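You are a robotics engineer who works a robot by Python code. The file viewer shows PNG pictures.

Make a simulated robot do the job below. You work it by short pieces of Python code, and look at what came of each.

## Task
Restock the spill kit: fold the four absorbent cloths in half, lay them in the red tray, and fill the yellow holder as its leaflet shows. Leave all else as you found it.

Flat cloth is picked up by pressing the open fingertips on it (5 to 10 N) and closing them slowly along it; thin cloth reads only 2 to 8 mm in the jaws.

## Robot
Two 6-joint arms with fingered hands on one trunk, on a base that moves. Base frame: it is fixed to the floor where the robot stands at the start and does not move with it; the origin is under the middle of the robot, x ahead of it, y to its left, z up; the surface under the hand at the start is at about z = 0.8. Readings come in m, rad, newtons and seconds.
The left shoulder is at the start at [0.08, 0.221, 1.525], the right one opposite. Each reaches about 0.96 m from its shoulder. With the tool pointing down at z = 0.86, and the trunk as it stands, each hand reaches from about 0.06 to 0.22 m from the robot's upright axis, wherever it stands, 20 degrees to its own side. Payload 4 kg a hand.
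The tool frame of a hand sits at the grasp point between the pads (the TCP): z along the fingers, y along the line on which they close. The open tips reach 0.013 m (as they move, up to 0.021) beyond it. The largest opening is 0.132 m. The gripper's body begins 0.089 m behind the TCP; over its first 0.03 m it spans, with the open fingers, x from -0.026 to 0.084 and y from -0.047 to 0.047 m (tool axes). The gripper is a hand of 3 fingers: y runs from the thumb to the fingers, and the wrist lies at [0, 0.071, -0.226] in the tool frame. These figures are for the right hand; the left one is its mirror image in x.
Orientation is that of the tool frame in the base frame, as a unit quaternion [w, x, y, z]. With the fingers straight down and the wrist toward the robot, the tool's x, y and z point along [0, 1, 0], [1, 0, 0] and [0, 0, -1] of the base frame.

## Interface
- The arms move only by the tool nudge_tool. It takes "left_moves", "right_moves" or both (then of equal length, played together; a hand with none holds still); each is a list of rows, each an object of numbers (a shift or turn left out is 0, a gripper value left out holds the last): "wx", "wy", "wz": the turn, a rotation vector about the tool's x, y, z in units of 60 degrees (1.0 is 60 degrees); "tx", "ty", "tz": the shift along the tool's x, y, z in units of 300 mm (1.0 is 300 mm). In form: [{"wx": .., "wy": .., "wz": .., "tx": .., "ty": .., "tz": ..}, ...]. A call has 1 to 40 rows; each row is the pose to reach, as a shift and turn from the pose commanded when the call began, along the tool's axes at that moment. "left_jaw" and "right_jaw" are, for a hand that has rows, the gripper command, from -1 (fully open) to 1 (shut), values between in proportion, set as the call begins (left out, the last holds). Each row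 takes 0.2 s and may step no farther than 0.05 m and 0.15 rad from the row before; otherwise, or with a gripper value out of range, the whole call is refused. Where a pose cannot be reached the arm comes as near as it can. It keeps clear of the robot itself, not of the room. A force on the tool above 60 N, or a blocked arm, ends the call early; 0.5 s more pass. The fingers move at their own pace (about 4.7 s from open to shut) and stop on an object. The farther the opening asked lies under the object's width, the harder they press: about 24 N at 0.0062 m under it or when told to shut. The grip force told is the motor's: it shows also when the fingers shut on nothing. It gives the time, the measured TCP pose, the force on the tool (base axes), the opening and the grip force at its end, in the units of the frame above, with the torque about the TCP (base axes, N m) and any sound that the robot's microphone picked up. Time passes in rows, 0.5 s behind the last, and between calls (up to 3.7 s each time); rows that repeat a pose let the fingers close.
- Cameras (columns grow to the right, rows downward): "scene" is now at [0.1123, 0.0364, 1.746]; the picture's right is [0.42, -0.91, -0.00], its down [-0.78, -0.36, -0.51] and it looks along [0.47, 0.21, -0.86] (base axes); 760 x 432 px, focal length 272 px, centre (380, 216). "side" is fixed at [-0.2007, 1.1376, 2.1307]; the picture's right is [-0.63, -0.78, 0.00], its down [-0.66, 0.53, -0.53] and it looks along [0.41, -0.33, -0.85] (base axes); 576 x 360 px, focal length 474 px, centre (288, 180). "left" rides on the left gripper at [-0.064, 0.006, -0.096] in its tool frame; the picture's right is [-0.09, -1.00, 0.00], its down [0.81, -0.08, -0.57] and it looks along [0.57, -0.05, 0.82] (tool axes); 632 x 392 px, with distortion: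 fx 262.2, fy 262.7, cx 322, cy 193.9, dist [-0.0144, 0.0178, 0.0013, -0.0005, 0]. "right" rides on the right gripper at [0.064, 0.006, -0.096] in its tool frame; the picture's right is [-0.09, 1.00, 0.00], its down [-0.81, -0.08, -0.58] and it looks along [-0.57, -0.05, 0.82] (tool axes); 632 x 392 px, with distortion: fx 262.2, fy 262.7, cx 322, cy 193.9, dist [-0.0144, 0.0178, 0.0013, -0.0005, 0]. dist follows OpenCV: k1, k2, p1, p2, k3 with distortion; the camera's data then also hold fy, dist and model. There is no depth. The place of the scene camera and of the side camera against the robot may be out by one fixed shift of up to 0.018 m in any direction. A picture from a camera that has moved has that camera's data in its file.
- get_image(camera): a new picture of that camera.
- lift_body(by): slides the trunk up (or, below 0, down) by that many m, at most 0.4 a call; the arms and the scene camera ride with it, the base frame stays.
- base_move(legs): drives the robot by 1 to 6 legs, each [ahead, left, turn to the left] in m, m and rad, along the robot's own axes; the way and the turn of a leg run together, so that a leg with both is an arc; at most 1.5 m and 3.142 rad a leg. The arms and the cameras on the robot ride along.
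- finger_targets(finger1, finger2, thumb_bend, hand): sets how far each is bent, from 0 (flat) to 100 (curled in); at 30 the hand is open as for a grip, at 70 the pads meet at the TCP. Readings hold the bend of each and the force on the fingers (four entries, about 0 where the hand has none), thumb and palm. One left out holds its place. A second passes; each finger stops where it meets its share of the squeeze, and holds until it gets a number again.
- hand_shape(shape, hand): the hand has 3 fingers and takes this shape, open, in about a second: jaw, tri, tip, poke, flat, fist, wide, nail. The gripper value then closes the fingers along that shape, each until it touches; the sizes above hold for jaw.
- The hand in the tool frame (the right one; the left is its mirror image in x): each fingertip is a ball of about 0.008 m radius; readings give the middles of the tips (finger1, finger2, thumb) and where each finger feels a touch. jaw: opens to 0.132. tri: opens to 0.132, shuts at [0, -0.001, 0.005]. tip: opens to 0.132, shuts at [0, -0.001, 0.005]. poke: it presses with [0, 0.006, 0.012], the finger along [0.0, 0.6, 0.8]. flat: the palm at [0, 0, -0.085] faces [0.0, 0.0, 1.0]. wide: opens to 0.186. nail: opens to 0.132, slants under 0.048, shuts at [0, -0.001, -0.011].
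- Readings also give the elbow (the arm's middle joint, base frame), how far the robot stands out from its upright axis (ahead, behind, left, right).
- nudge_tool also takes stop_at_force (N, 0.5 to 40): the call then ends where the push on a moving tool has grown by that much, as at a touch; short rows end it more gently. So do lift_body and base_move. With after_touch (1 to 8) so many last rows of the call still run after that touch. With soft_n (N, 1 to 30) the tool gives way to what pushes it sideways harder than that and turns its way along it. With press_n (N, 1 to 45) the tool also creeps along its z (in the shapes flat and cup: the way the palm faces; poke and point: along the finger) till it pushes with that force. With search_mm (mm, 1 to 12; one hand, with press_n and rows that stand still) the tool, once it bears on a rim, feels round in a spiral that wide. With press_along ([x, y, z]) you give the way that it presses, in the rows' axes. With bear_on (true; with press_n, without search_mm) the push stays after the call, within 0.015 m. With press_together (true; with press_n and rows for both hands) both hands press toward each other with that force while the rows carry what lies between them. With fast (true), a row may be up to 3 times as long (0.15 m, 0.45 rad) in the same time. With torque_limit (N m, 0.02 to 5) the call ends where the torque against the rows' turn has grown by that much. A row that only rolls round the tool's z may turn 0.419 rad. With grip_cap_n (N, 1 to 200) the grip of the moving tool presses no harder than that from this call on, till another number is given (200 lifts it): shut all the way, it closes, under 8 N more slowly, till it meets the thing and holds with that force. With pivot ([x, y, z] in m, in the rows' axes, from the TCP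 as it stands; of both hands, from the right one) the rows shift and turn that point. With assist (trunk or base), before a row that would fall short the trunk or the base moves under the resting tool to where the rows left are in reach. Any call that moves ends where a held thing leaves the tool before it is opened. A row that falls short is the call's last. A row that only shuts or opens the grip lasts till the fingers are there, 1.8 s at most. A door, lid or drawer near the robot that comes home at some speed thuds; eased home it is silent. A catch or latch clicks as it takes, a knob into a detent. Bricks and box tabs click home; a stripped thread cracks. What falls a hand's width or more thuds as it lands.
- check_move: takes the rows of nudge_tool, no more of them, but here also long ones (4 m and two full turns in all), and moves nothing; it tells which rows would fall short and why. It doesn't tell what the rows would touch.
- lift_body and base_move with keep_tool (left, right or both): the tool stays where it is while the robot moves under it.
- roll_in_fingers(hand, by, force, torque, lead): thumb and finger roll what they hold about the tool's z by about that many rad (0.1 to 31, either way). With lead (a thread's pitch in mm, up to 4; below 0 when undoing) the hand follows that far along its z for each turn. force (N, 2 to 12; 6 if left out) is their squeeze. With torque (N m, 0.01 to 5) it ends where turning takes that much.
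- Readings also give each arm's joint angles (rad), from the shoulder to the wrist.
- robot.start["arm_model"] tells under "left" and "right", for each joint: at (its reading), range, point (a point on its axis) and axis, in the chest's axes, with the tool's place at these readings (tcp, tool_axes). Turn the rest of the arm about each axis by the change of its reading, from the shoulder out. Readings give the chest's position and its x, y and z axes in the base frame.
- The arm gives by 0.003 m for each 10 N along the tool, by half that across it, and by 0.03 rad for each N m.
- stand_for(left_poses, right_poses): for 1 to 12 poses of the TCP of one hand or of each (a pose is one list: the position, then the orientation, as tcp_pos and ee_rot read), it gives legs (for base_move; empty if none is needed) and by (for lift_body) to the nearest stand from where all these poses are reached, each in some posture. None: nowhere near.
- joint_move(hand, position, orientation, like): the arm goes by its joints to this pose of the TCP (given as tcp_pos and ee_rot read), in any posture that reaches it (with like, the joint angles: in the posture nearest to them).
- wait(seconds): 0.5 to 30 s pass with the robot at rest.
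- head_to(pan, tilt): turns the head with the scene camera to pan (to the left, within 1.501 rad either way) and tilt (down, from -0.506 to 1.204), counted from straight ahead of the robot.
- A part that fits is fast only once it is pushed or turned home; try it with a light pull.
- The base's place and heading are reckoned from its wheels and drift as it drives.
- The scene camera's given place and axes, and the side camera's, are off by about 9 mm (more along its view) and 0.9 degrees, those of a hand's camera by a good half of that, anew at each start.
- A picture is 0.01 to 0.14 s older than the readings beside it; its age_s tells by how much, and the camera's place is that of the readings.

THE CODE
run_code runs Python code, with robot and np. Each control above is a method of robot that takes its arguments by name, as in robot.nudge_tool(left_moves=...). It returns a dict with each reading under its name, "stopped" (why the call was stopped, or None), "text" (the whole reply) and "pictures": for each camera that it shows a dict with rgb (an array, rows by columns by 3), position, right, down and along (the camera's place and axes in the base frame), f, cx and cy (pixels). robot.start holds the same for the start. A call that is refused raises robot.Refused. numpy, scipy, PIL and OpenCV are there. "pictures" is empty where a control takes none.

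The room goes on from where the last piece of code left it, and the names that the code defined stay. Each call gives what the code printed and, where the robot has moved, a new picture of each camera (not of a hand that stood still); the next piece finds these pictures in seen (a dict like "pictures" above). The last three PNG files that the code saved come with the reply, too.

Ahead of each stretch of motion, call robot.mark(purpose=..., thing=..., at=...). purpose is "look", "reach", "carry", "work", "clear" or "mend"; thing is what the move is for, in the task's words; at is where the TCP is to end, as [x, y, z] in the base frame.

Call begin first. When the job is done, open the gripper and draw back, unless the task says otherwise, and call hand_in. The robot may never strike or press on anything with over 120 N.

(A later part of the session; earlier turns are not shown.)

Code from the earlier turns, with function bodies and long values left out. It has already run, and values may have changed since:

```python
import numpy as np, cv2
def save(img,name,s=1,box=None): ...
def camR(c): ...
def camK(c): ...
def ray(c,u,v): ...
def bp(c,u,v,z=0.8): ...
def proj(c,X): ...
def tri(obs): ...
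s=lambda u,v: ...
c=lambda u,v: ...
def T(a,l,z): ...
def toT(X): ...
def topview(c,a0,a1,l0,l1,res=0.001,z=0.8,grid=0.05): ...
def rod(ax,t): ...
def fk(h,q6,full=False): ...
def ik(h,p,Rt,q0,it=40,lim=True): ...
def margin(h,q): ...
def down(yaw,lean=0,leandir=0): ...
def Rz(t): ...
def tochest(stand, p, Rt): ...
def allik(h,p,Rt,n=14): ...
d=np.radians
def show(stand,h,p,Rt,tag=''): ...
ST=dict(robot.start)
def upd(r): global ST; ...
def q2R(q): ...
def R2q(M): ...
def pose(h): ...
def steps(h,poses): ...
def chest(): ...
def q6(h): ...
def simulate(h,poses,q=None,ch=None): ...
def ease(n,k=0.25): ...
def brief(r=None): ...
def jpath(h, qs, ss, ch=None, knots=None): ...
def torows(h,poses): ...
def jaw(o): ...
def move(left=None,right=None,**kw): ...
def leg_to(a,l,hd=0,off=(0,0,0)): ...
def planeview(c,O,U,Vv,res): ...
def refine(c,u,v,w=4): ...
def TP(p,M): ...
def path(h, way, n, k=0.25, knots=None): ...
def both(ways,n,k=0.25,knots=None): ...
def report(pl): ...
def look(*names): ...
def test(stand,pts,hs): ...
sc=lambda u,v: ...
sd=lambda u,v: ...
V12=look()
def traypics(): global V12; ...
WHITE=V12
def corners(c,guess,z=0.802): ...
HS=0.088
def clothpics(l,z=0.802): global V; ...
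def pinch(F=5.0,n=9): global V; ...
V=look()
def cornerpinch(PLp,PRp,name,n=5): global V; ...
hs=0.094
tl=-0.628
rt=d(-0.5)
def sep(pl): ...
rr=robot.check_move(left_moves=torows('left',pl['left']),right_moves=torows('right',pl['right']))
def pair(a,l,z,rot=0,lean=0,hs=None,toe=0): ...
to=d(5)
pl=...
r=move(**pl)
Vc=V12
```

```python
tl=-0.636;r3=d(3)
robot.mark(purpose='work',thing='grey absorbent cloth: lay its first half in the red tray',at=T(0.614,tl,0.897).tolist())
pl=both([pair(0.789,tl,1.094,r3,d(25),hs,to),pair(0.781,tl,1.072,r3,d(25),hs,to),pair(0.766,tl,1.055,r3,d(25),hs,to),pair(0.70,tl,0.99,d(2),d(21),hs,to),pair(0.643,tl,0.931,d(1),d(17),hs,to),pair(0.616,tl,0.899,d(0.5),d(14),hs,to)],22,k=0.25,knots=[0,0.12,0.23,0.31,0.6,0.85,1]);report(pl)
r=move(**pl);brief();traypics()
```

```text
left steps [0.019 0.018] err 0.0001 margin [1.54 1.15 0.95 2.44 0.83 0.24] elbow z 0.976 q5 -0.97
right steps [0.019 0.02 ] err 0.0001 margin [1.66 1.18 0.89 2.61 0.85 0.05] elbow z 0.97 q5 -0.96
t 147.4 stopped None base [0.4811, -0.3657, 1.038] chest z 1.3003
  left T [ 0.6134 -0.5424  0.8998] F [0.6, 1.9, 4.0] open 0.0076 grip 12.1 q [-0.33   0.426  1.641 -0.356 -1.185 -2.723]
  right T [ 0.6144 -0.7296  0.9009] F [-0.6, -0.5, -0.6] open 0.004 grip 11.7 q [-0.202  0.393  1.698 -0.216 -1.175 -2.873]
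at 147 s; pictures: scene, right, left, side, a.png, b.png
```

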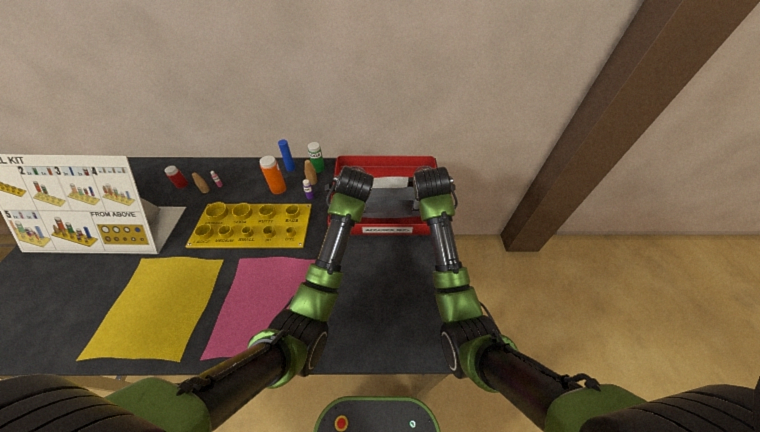

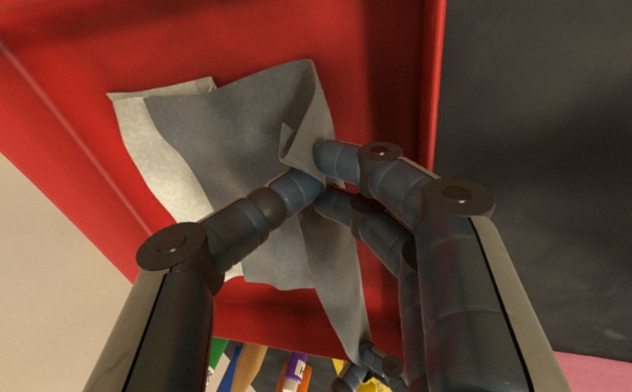

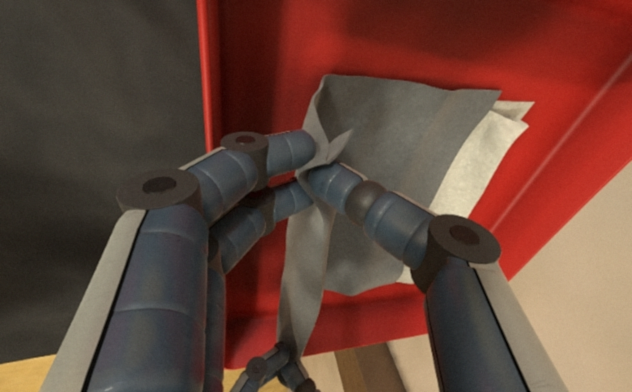

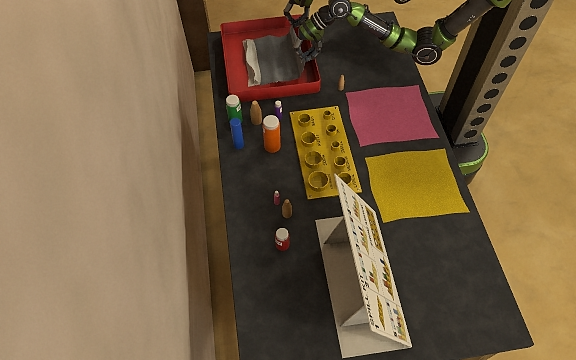

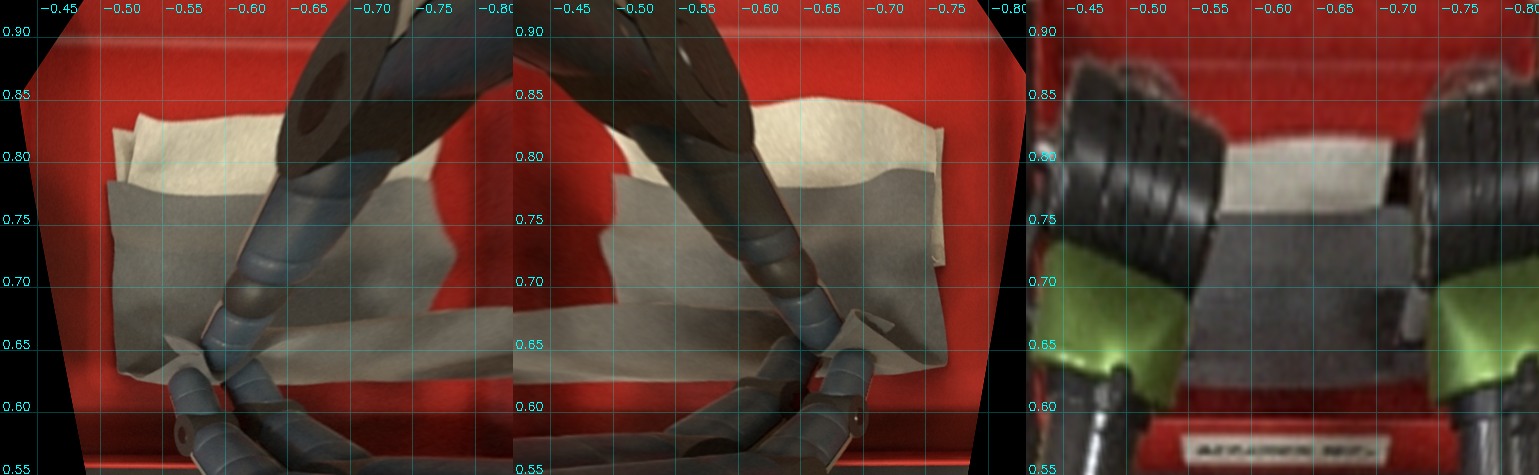

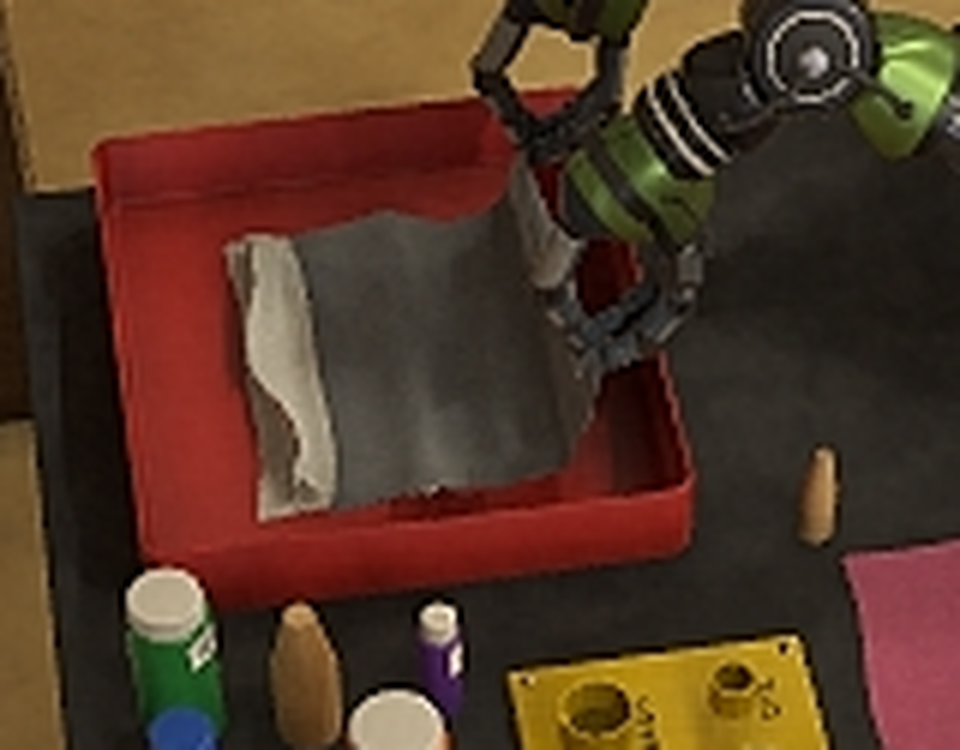

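```python
tl=-0.634
robot.mark(purpose='work',thing='grey absorbent cloth: fold the held half over',at=T(0.738,tl,0.848).tolist())
pl=both([pair(0.655,tl,0.906,0,d(14),hs,to),pair(0.70,tl,0.888,0,d(13),hs,to),pair(0.738,tl,0.849,d(1),d(12),0.095,to)],13,k=0.25);report(pl)
r=move(**pl);brief();traypics()
```

```text
left steps [0.014 0.007] err 0.0 margin [1.55 1.38 0.83 2.48 0.83 0.26] elbow z 0.978 q5 -0.82
right steps [0.014 0.007] err 0.0001 margin [1.67 1.41 0.9  2.63 0.84 0.13] elbow z 0.972 q5 -0.8
t 150.4 stopped None base [0.4811, -0.3657, 1.038] chest z 1.3003
  left T [ 0.7371 -0.5393  0.848 ] F [1.1, 1.6, 2.7] open 0.0076 grip 12.1 q [-0.26   0.768  0.915 -0.377 -0.836 -2.639]
  right T [ 0.7402 -0.7289  0.8487] F [-0.4, -0.5, 0.2] open 0.004 grip 11.5 q [-0.166  0.735  0.976 -0.236 -0.826 -2.822]
at 150 s; pictures: scene, right, left, side, a.png, b.png
```

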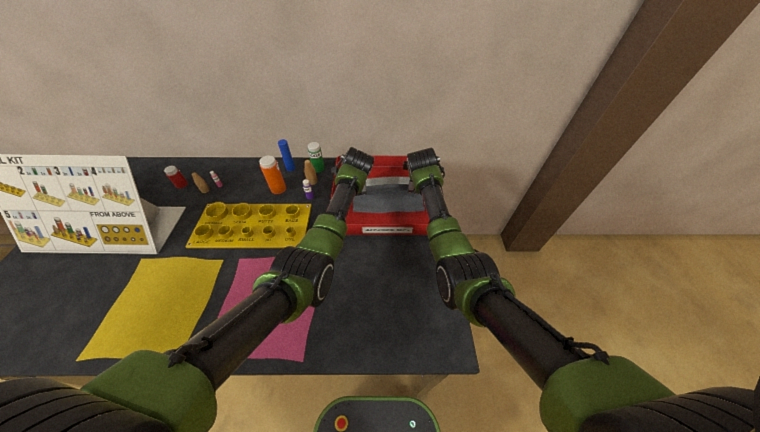

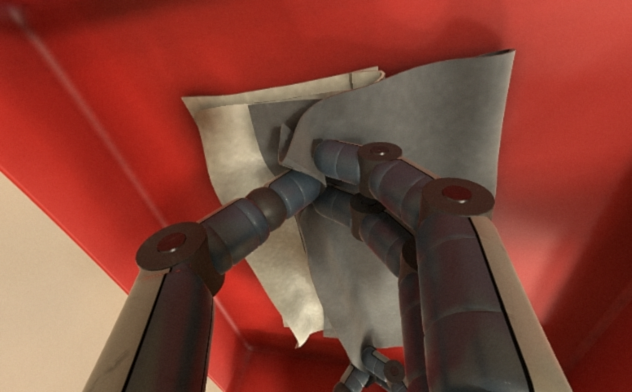

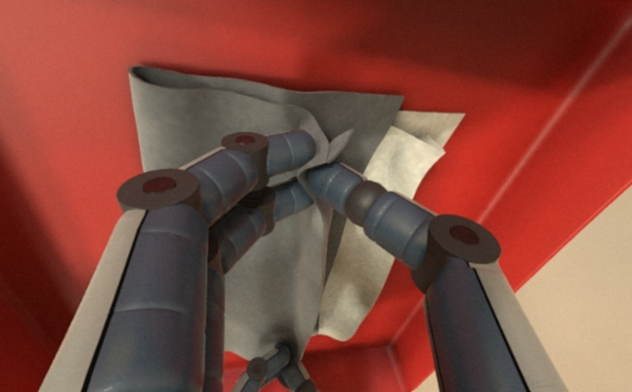

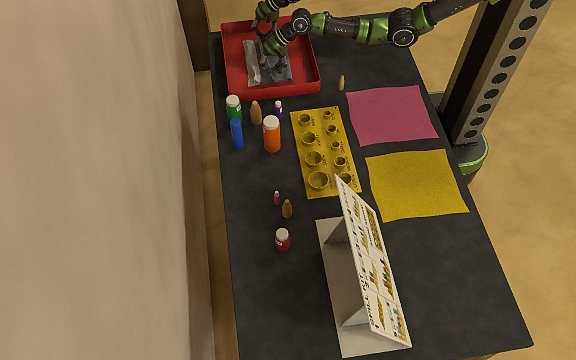

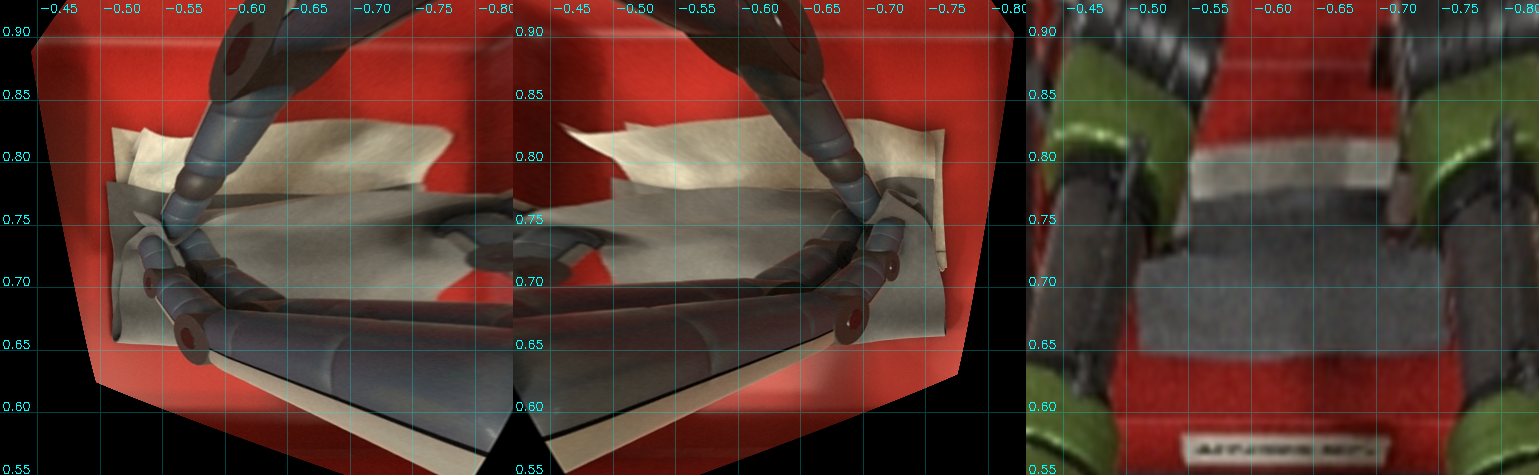

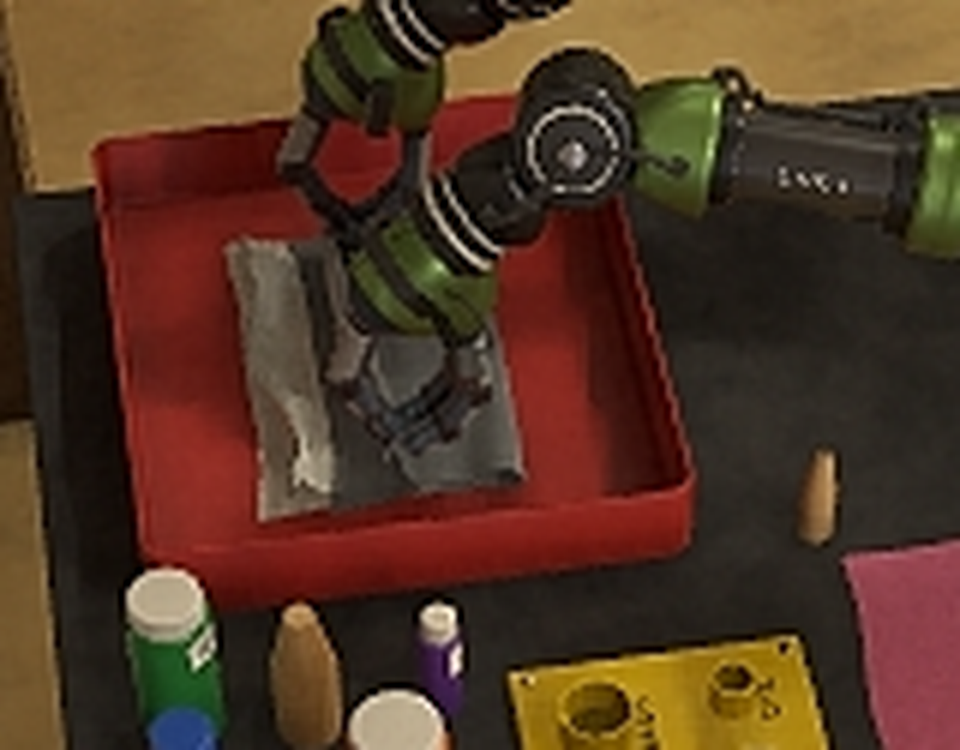

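```python
def release(a,l,z,ln,name,rot=0):
    robot.mark(purpose='clear',thing=name,at=T(0.66,l,0.94).tolist())
    hold=both([pair(a,l,z,rot,d(ln),0.096,to)],5,k=0.4)
    st={h:hold[h][-1] for h in hold}
    sv={h:(ST[h+'_tcp_pos'],ST[h+'_ee_rot']) for h in st}
    for h in st: ST[h+'_tcp_pos']=st[h][0];ST[h+'_ee_rot']=R2q(st[h][1])
    pl=both([pair(a-0.004,l,z+0.04,rot,d(ln),0.098,to),pair(0.66,l+0.008,0.95,0,d(8),0.098,to)],9,k=0.3)
    for h in st: ST[h+'_tcp_pos'],ST[h+'_ee_rot']=sv[h]
    pl={h:hold[h]+pl[h] for h in pl};report(pl)
    r=move(**pl,left_jaw=jaw(0.042),right_jaw=jaw(0.042));brief();traypics()
release(0.744,tl,0.847,12,'grey absorbent cloth',d(1))
```

```text
left steps [0.023 0.02 ] err 0.0001 margin [1.6  1.36 0.79 2.48 0.71 0.19] elbow z 1.025 q5 -0.8
right steps [0.024 0.02 ] err 0.0001 margin [1.67 1.39 0.86 2.62 0.71 0.11] elbow z 1.02 q5 -0.78
t 154.5 stopped None base [0.4811, -0.3657, 1.038] chest z 1.3003
  left T [ 0.6601 -0.5274  0.9504] F [1.0, 1.7, 2.5] open 0.0416 grip 0.1 q [-0.265  0.644  1.464 -0.269 -1.311 -2.812]
  right T [ 0.6601 -0.7239  0.95  ] F [0.0, -0.7, -0.7] open 0.0418 grip 0.1 q [-0.194  0.623  1.503 -0.197 -1.306 -2.904]
at 155 s; pictures: scene, right, left, side, a.png, b.png
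```

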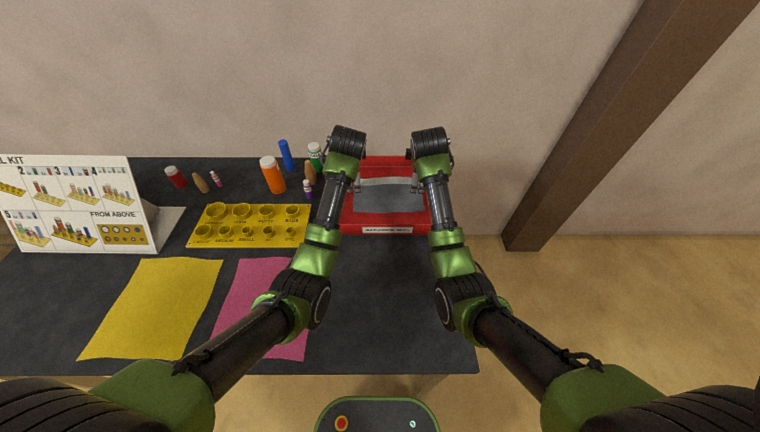

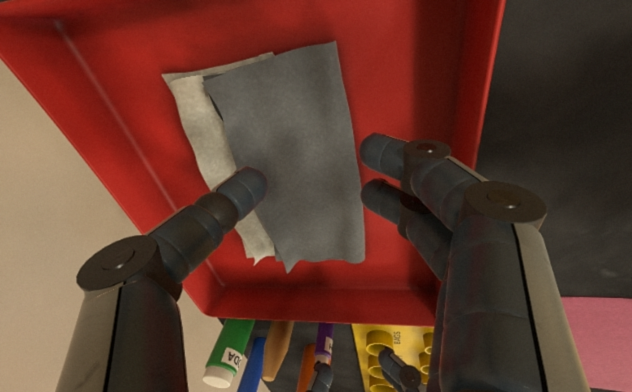

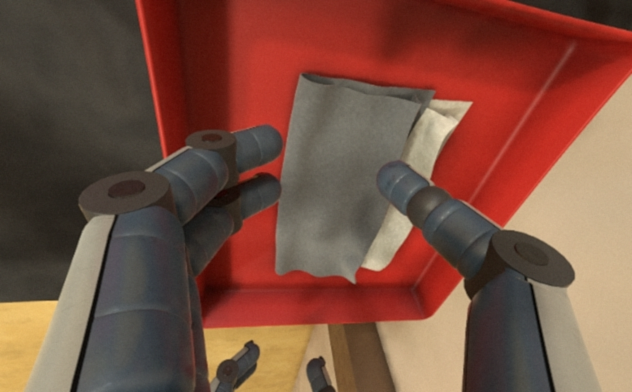

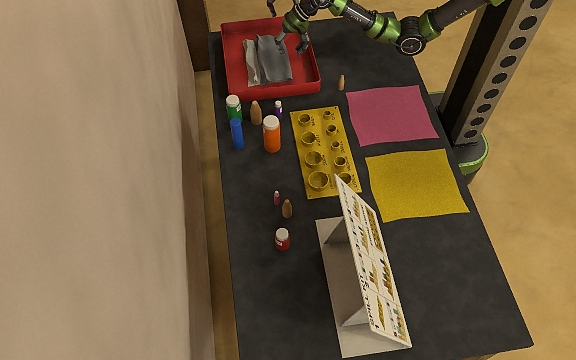

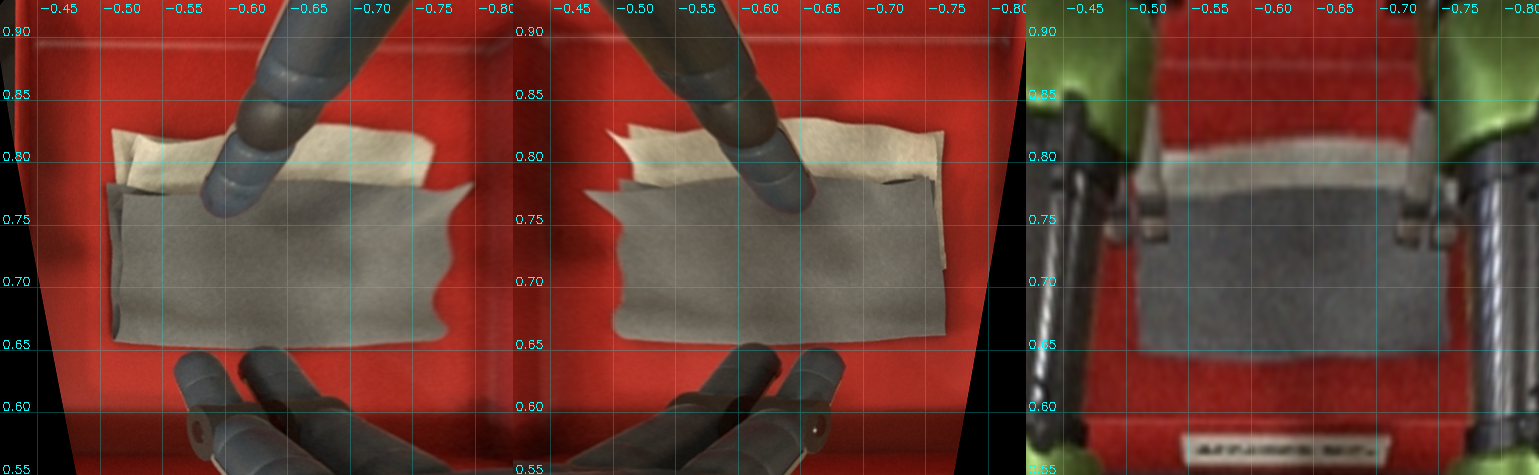

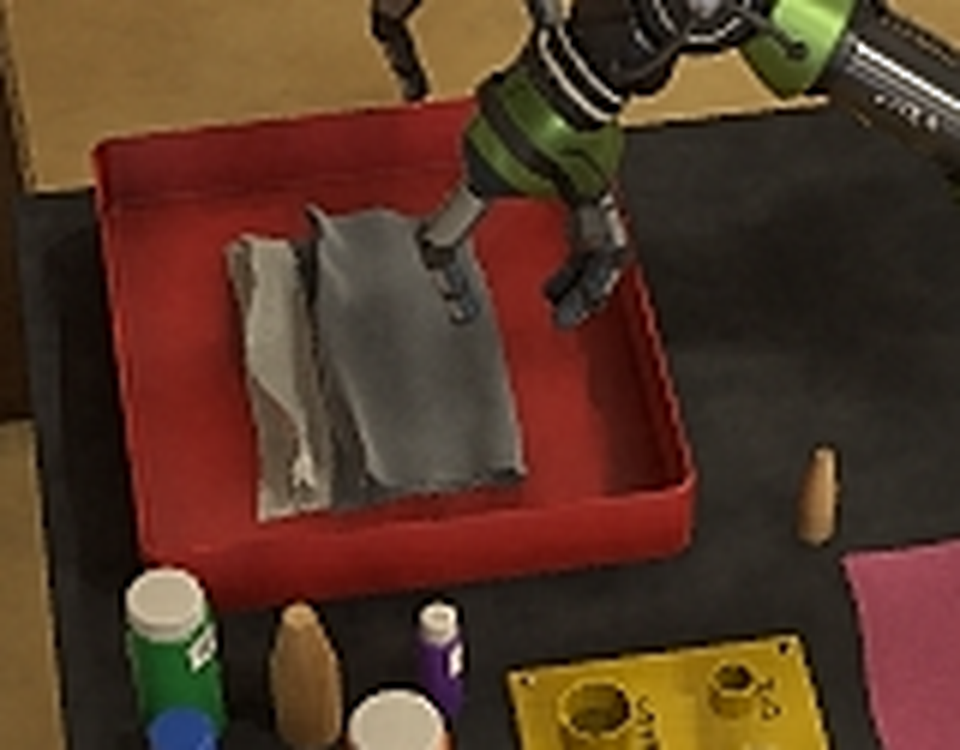

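```python
GREY=V12
robot.mark(purpose='reach',thing='pink absorbent cloth',at=T(0.437,-0.297,0.815).tolist())
r=upd(robot.base_move(legs=[[0.0,0.31,0.0]]));brief()
H1=look();H1st=dict(ST)
g=corners(H1['scene'],[(0.47,-0.17),(0.467,-0.415),(0.195,-0.16),(0.19,-0.41)]);print(g)
save(topview(H1['scene'],0.1,1.05,-0.65,0.3,grid=0.05),'a.png',1.2)
```

```text
t 156.8 stopped None base [0.2123, -0.2082, 1.04] chest z 1.3003
  left T [ 0.6624 -0.2153  0.9506] F [1.0, 1.6, 3.0] open 0.0416 grip 0.1 q [-0.267  0.646  1.463 -0.269 -1.312 -2.812]
  right T [ 0.6628 -0.4119  0.9495] F [-0.4, -0.6, 0.2] open 0.0418 grip 0.0 q [-0.194  0.623  1.503 -0.197 -1.307 -2.904]
[[ 0.4674 -0.1661]
 [ 0.4684 -0.4245]
 [ 0.1887 -0.1601]
 [ 0.1863 -0.4082]]
at 157 s; pictures: scene, right, left, side, a.png
```

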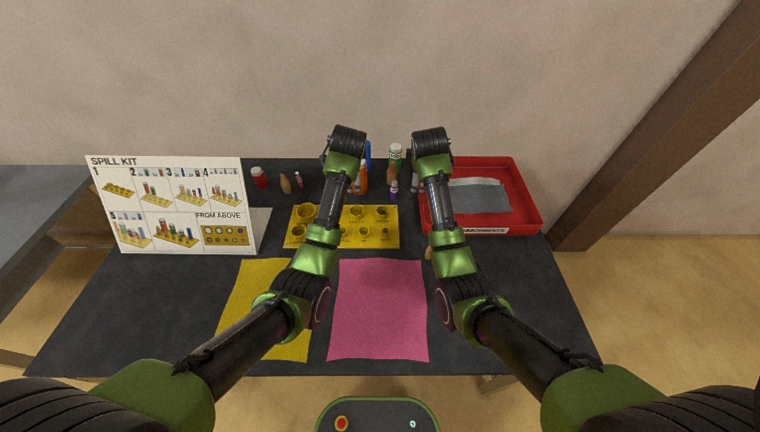

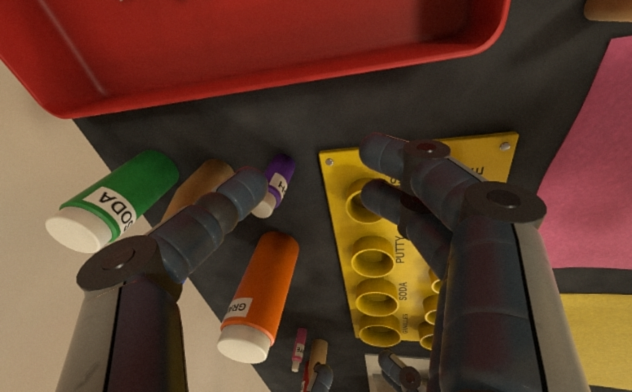

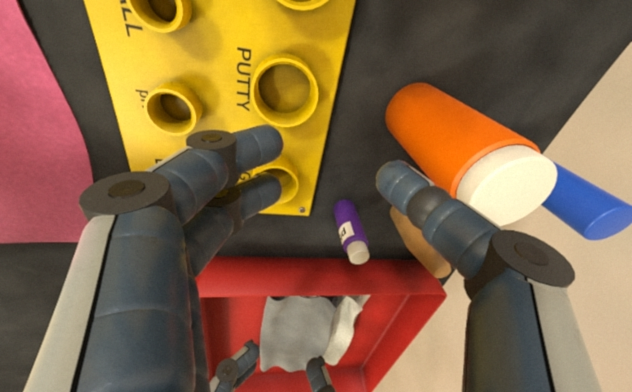

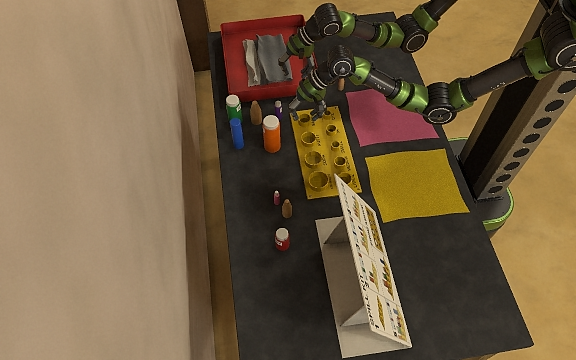

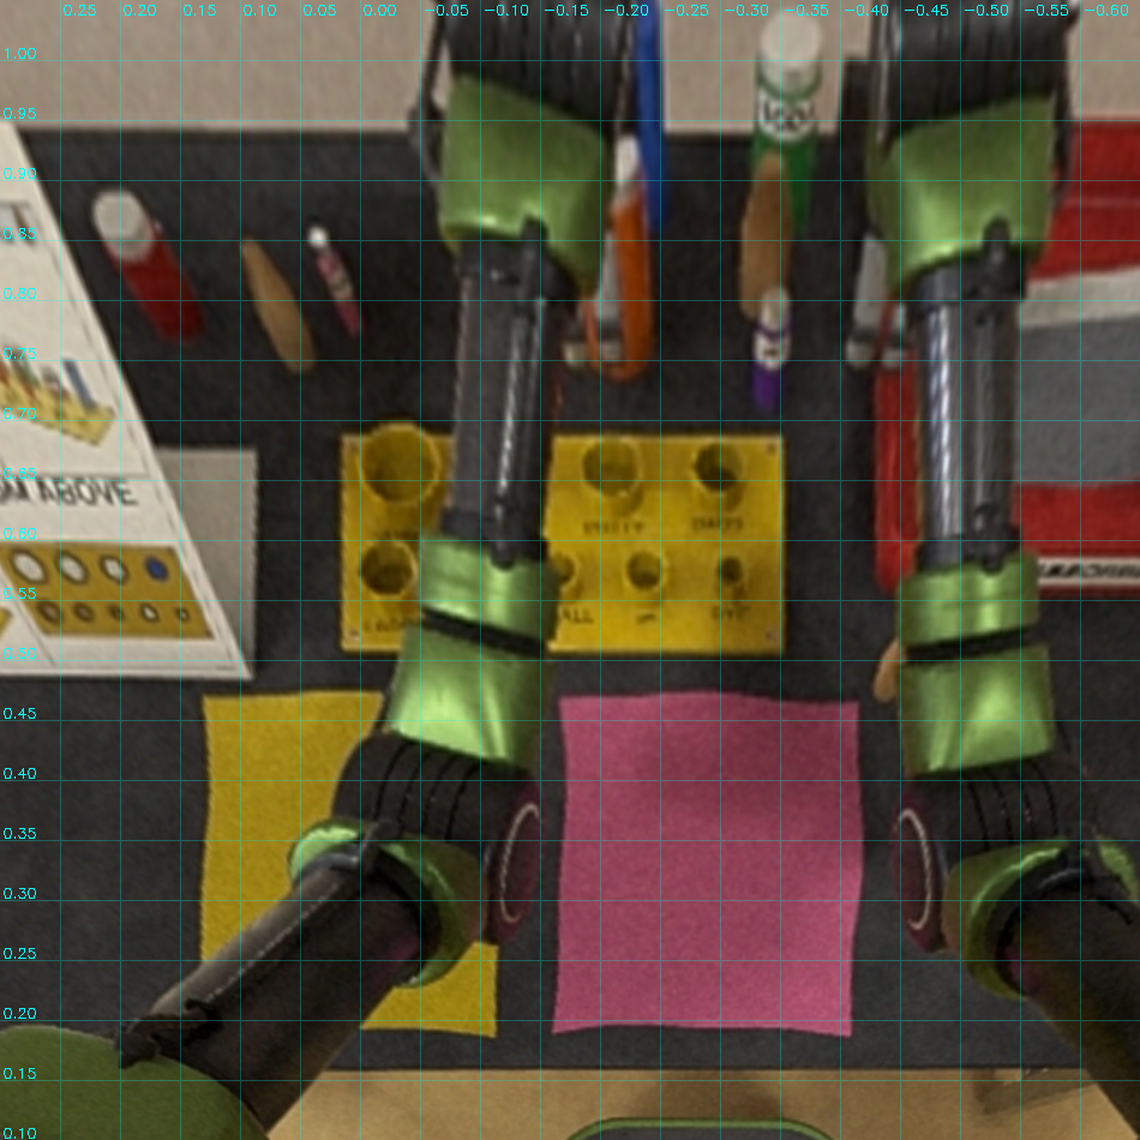

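```python
pl=both([pair(0.53,-0.296,0.935,rt,d(3),0.096,to),pair(0.445,-0.293,0.885,rt,0,0.097,d(3)),pair(0.437,-0.294,0.835,rt,0,0.098,d(2))],14,k=0.3);report(pl)
r=move(**pl);brief();clothpics(-0.294)
for h,gs in (('left',(0.475,-0.167)),('right',(0.473,-0.421))): print(h,corners(V[h],[gs]))
```

```text
left steps [0.03 0.02] err 0.0001 margin [1.53 1.22 0.5  2.6  0.42 0.15] elbow z 0.929 q5 -1.32
right steps [0.03  0.021] err 0.0001 margin [1.53 1.22 0.5  2.6  0.41 0.11] elbow z 0.928 q5 -1.31
t 160.0 stopped None base [0.212, -0.2081, 1.04] chest z 1.3003
  left T [ 0.4377 -0.1938  0.8347] F [1.0, 1.0, 2.7] open 0.0416 grip 0.1 q [-0.34   0.059  2.019 -0.237 -1.414 -2.812]
  right T [ 0.4357 -0.39    0.8356] F [-0.6, -0.3, 0.1] open 0.0418 grip 0.1 q [-0.337  0.058  2.025 -0.244 -1.422 -2.812]
left [[ 0.4739 -0.1656]]
right [[ 0.4731 -0.4226]]
at 160 s; pictures: scene, right, left, side, a.png
```

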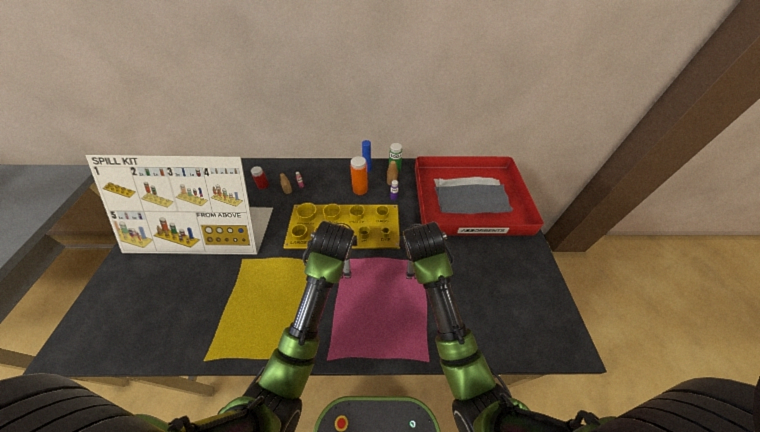

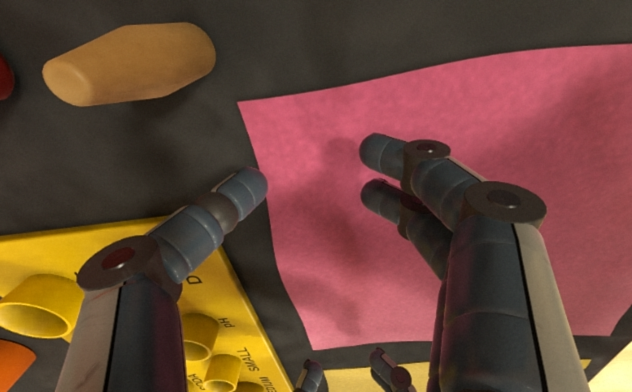

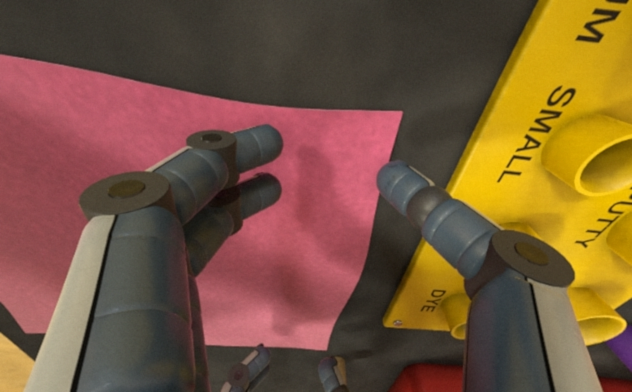

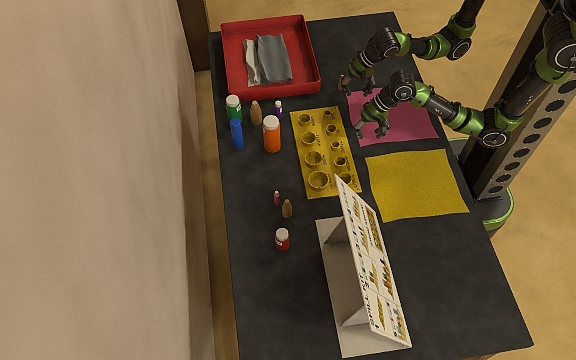

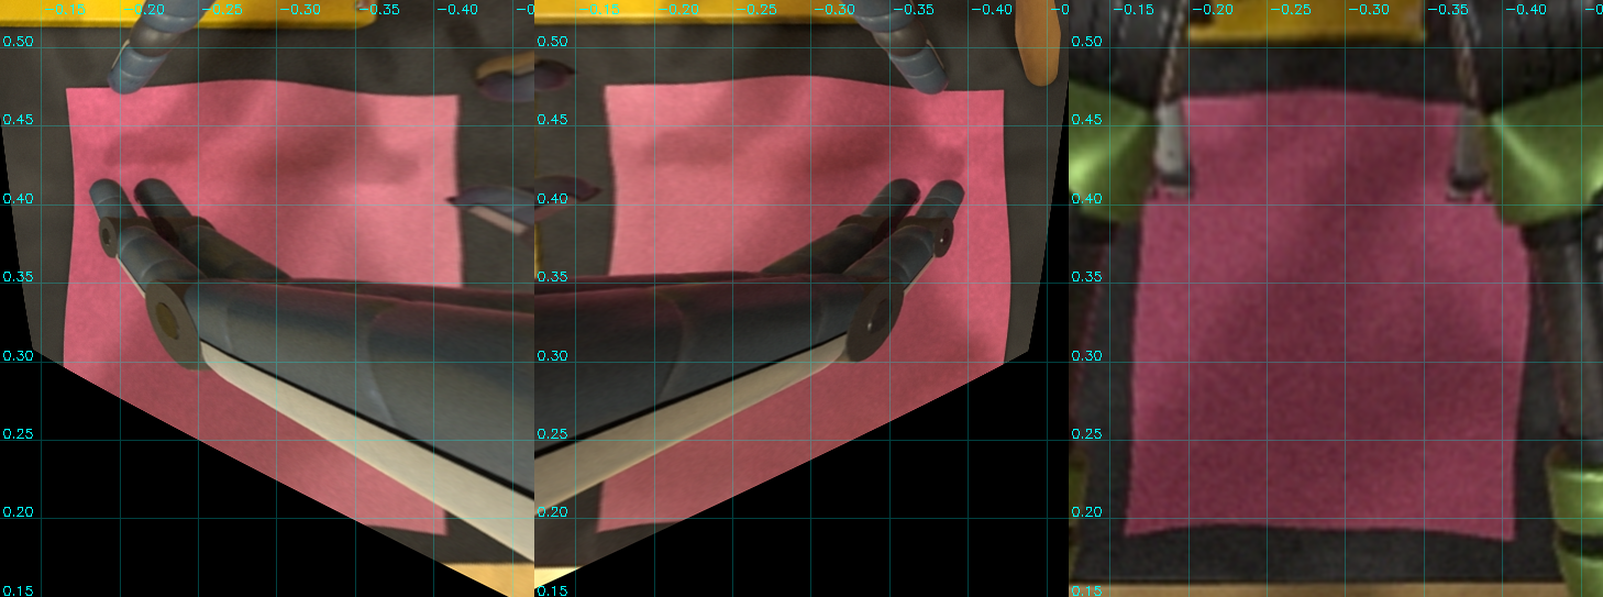

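```python
H2=V
cornerpinch(TP([0.437,-0.197,0.8163],down(np.pi+d(1.5))),TP([0.436,-0.393,0.8165],down(np.pi-d(2.5))),'pink absorbent cloth',5)
```

```text
left steps [0.005 0.004] err 0.0 margin [1.52 1.2  0.57 2.62 0.6  0.19] elbow z 0.928 q5 -1.36
right steps [0.006 0.002] err 0.0 margin [1.54 1.2  0.56 2.62 0.59 0.19] elbow z 0.928 q5 -1.36
t 161.3 stopped None base [0.212, -0.2081, 1.04] chest z 1.3003
  left T [ 0.4372 -0.1971  0.8163] F [0.7, 1.5, 3.3] open 0.0416 grip 0.0 q [-0.351  0.044  1.979 -0.248 -1.363 -2.8  ]
  right T [ 0.4361 -0.3932  0.8164] F [-0.9, -0.4, -0.5] open 0.0418 grip 0.0 q [-0.328  0.037  1.988 -0.241 -1.367 -2.805]
t 163.0 stopped None base [0.212, -0.2081, 1.04] chest z 1.3003
  left T [ 0.4366 -0.197   0.8152] F [0.0, 1.9, 8.2] open 0.0416 grip 0.0 q [-0.349  0.044  1.974 -0.246 -1.36  -2.8  ]
  right T [ 0.4367 -0.3932  0.8157] F [-0.5, -1.1, 8.0] open 0.0408 grip 0.0 q [-0.328  0.037  1.984 -0.243 -1.356 -2.803]
t 168.4 stopped None base [0.212, -0.2081, 1.04] chest z 1.3003
  left T [ 0.4365 -0.1974  0.8139] F [0.5, 0.3, 8.3] open 0.0072 grip 12.0 q [-0.353  0.042  1.972 -0.251 -1.354 -2.796]
  right T [ 0.4368 -0.3925  0.8145] F [-1.2, 0.9, 7.8] open 0.0068 grip 12.0 q [-0.328  0.038  1.979 -0.241 -1.356 -2.801]
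[[-0.0116, 0.007, 0.0037], [0.012, 0.0127, 0.0029], [0.0005, -0.0073, 0.002]] [[0.0121, 0.0178, 0.0029], [-0.0123, 0.0187, 0.0029], [-0.0005, 0.0042, 0.0005]]
at 168 s; pictures: scene, right, left, side, b.png
```

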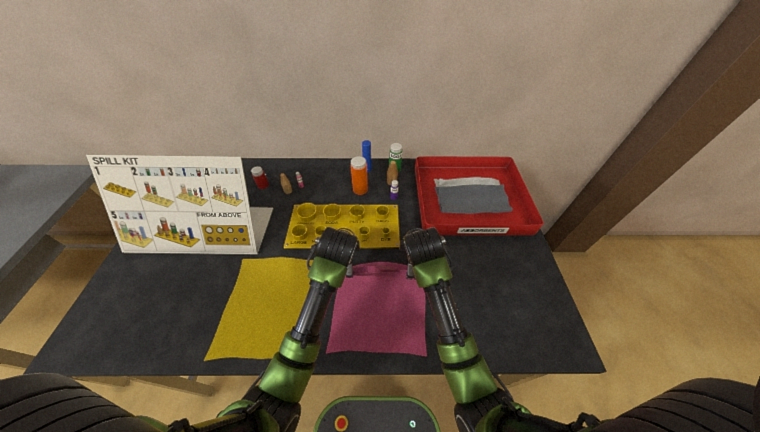

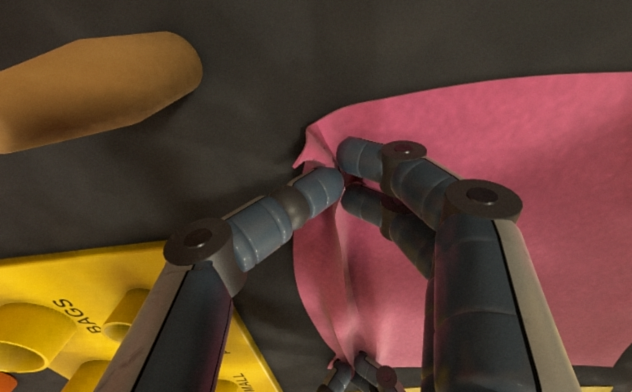

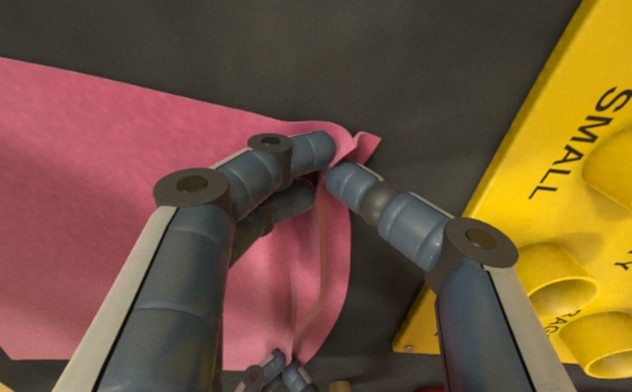

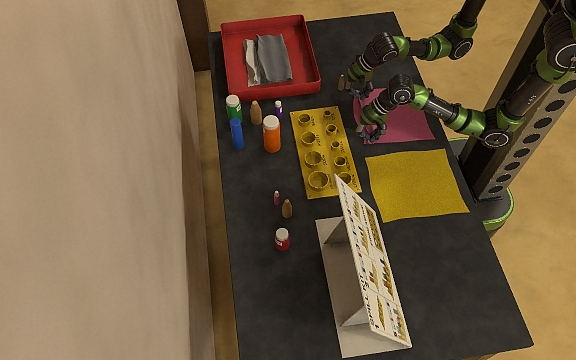

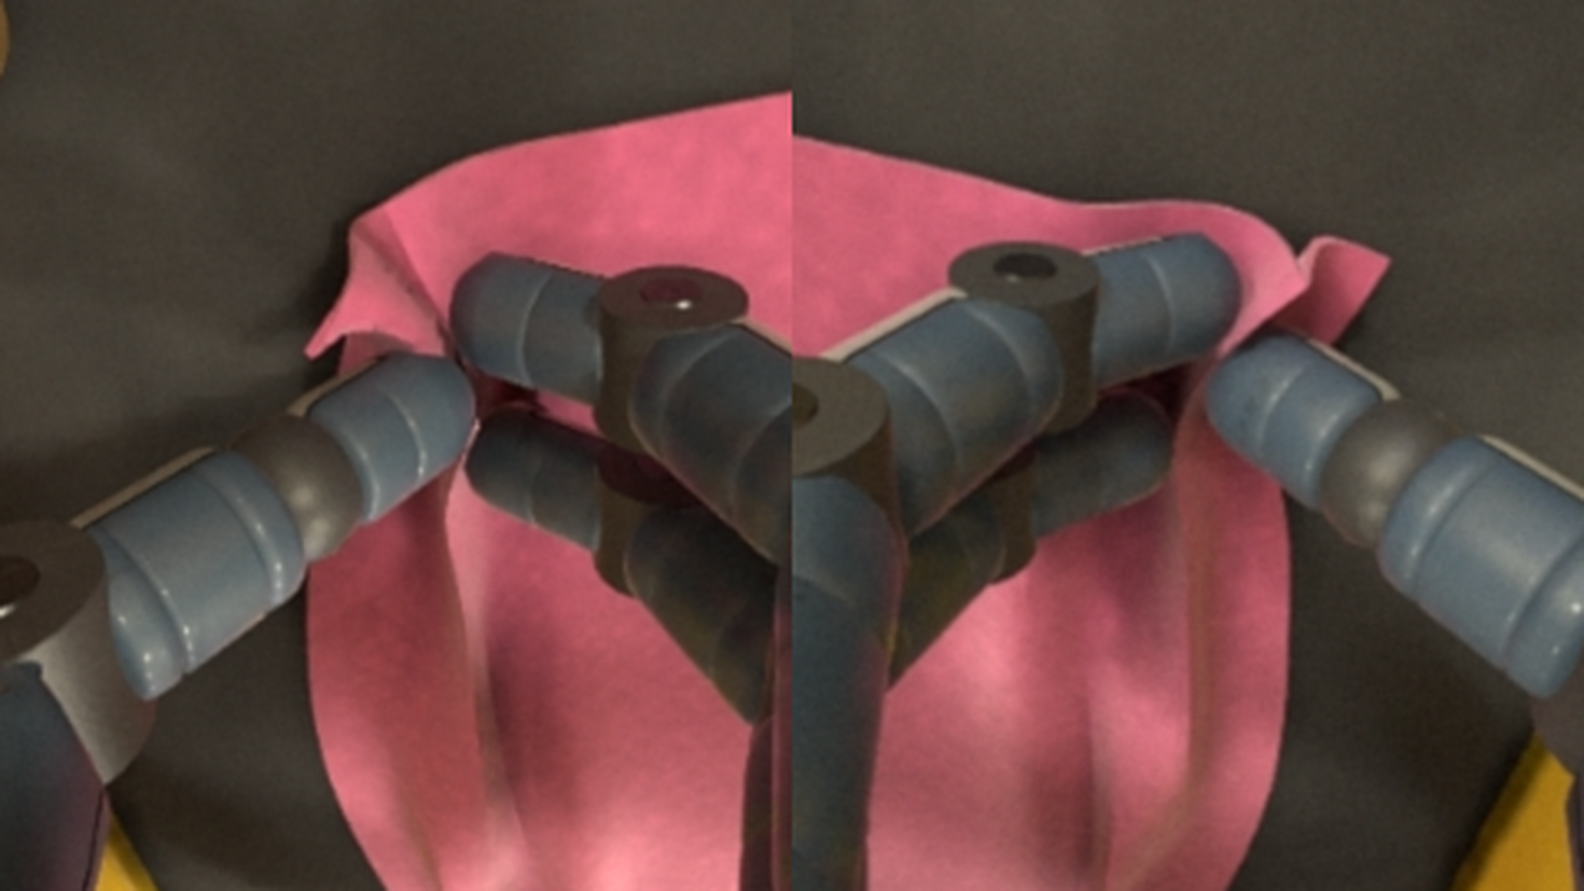

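```python
robot.mark(purpose='carry',thing='pink absorbent cloth to the red tray',at=T(0.50,-0.295,1.125).tolist())
pl=both([pair(0.43,-0.295,0.86,rt,d(3),0.096,d(3))],7,k=0.4);report(pl)
r=move(**pl);brief();print(r['left_fingertips'],r['right_fingertips'])
V=look()
save(np.hstack([V['right']['rgb'][60:330,200:440],V['left']['rgb'][60:330,200:440]]),'b.png',3.3)
```

```text
left steps [0.01  0.011] err 0.0001 margin [1.5  1.2  0.48 2.59 0.57 0.2 ] elbow z 0.928 q5 -1.36
right steps [0.01  0.011] err 0.0001 margin [1.52 1.2  0.47 2.59 0.57 0.2 ] elbow z 0.928 q5 -1.36
t 170.5 stopped None base [0.212, -0.2081, 1.04] chest z 1.3003
  left T [ 0.4316 -0.1984  0.8579] F [1.1, 1.3, 2.8] open 0.0066 grip 11.7 q [-0.368  0.047  2.094 -0.276 -1.442 -2.791]
  right T [ 0.4289 -0.3916  0.8555] F [-0.9, -0.2, -0.7] open 0.0038 grip 11.8 q [-0.349  0.033  2.105 -0.271 -1.435 -2.8  ]
[[-0.0117, 0.0064, 0.0051], [0.012, 0.0127, 0.0029], [0.0003, -0.0056, 0.0014]] [[0.0118, 0.017, 0.0044], [-0.0123, 0.0172, 0.0041], [-0.0005, 0.0042, 0.0005]]
at 170 s; pictures: scene, right, left, side, b.png
```

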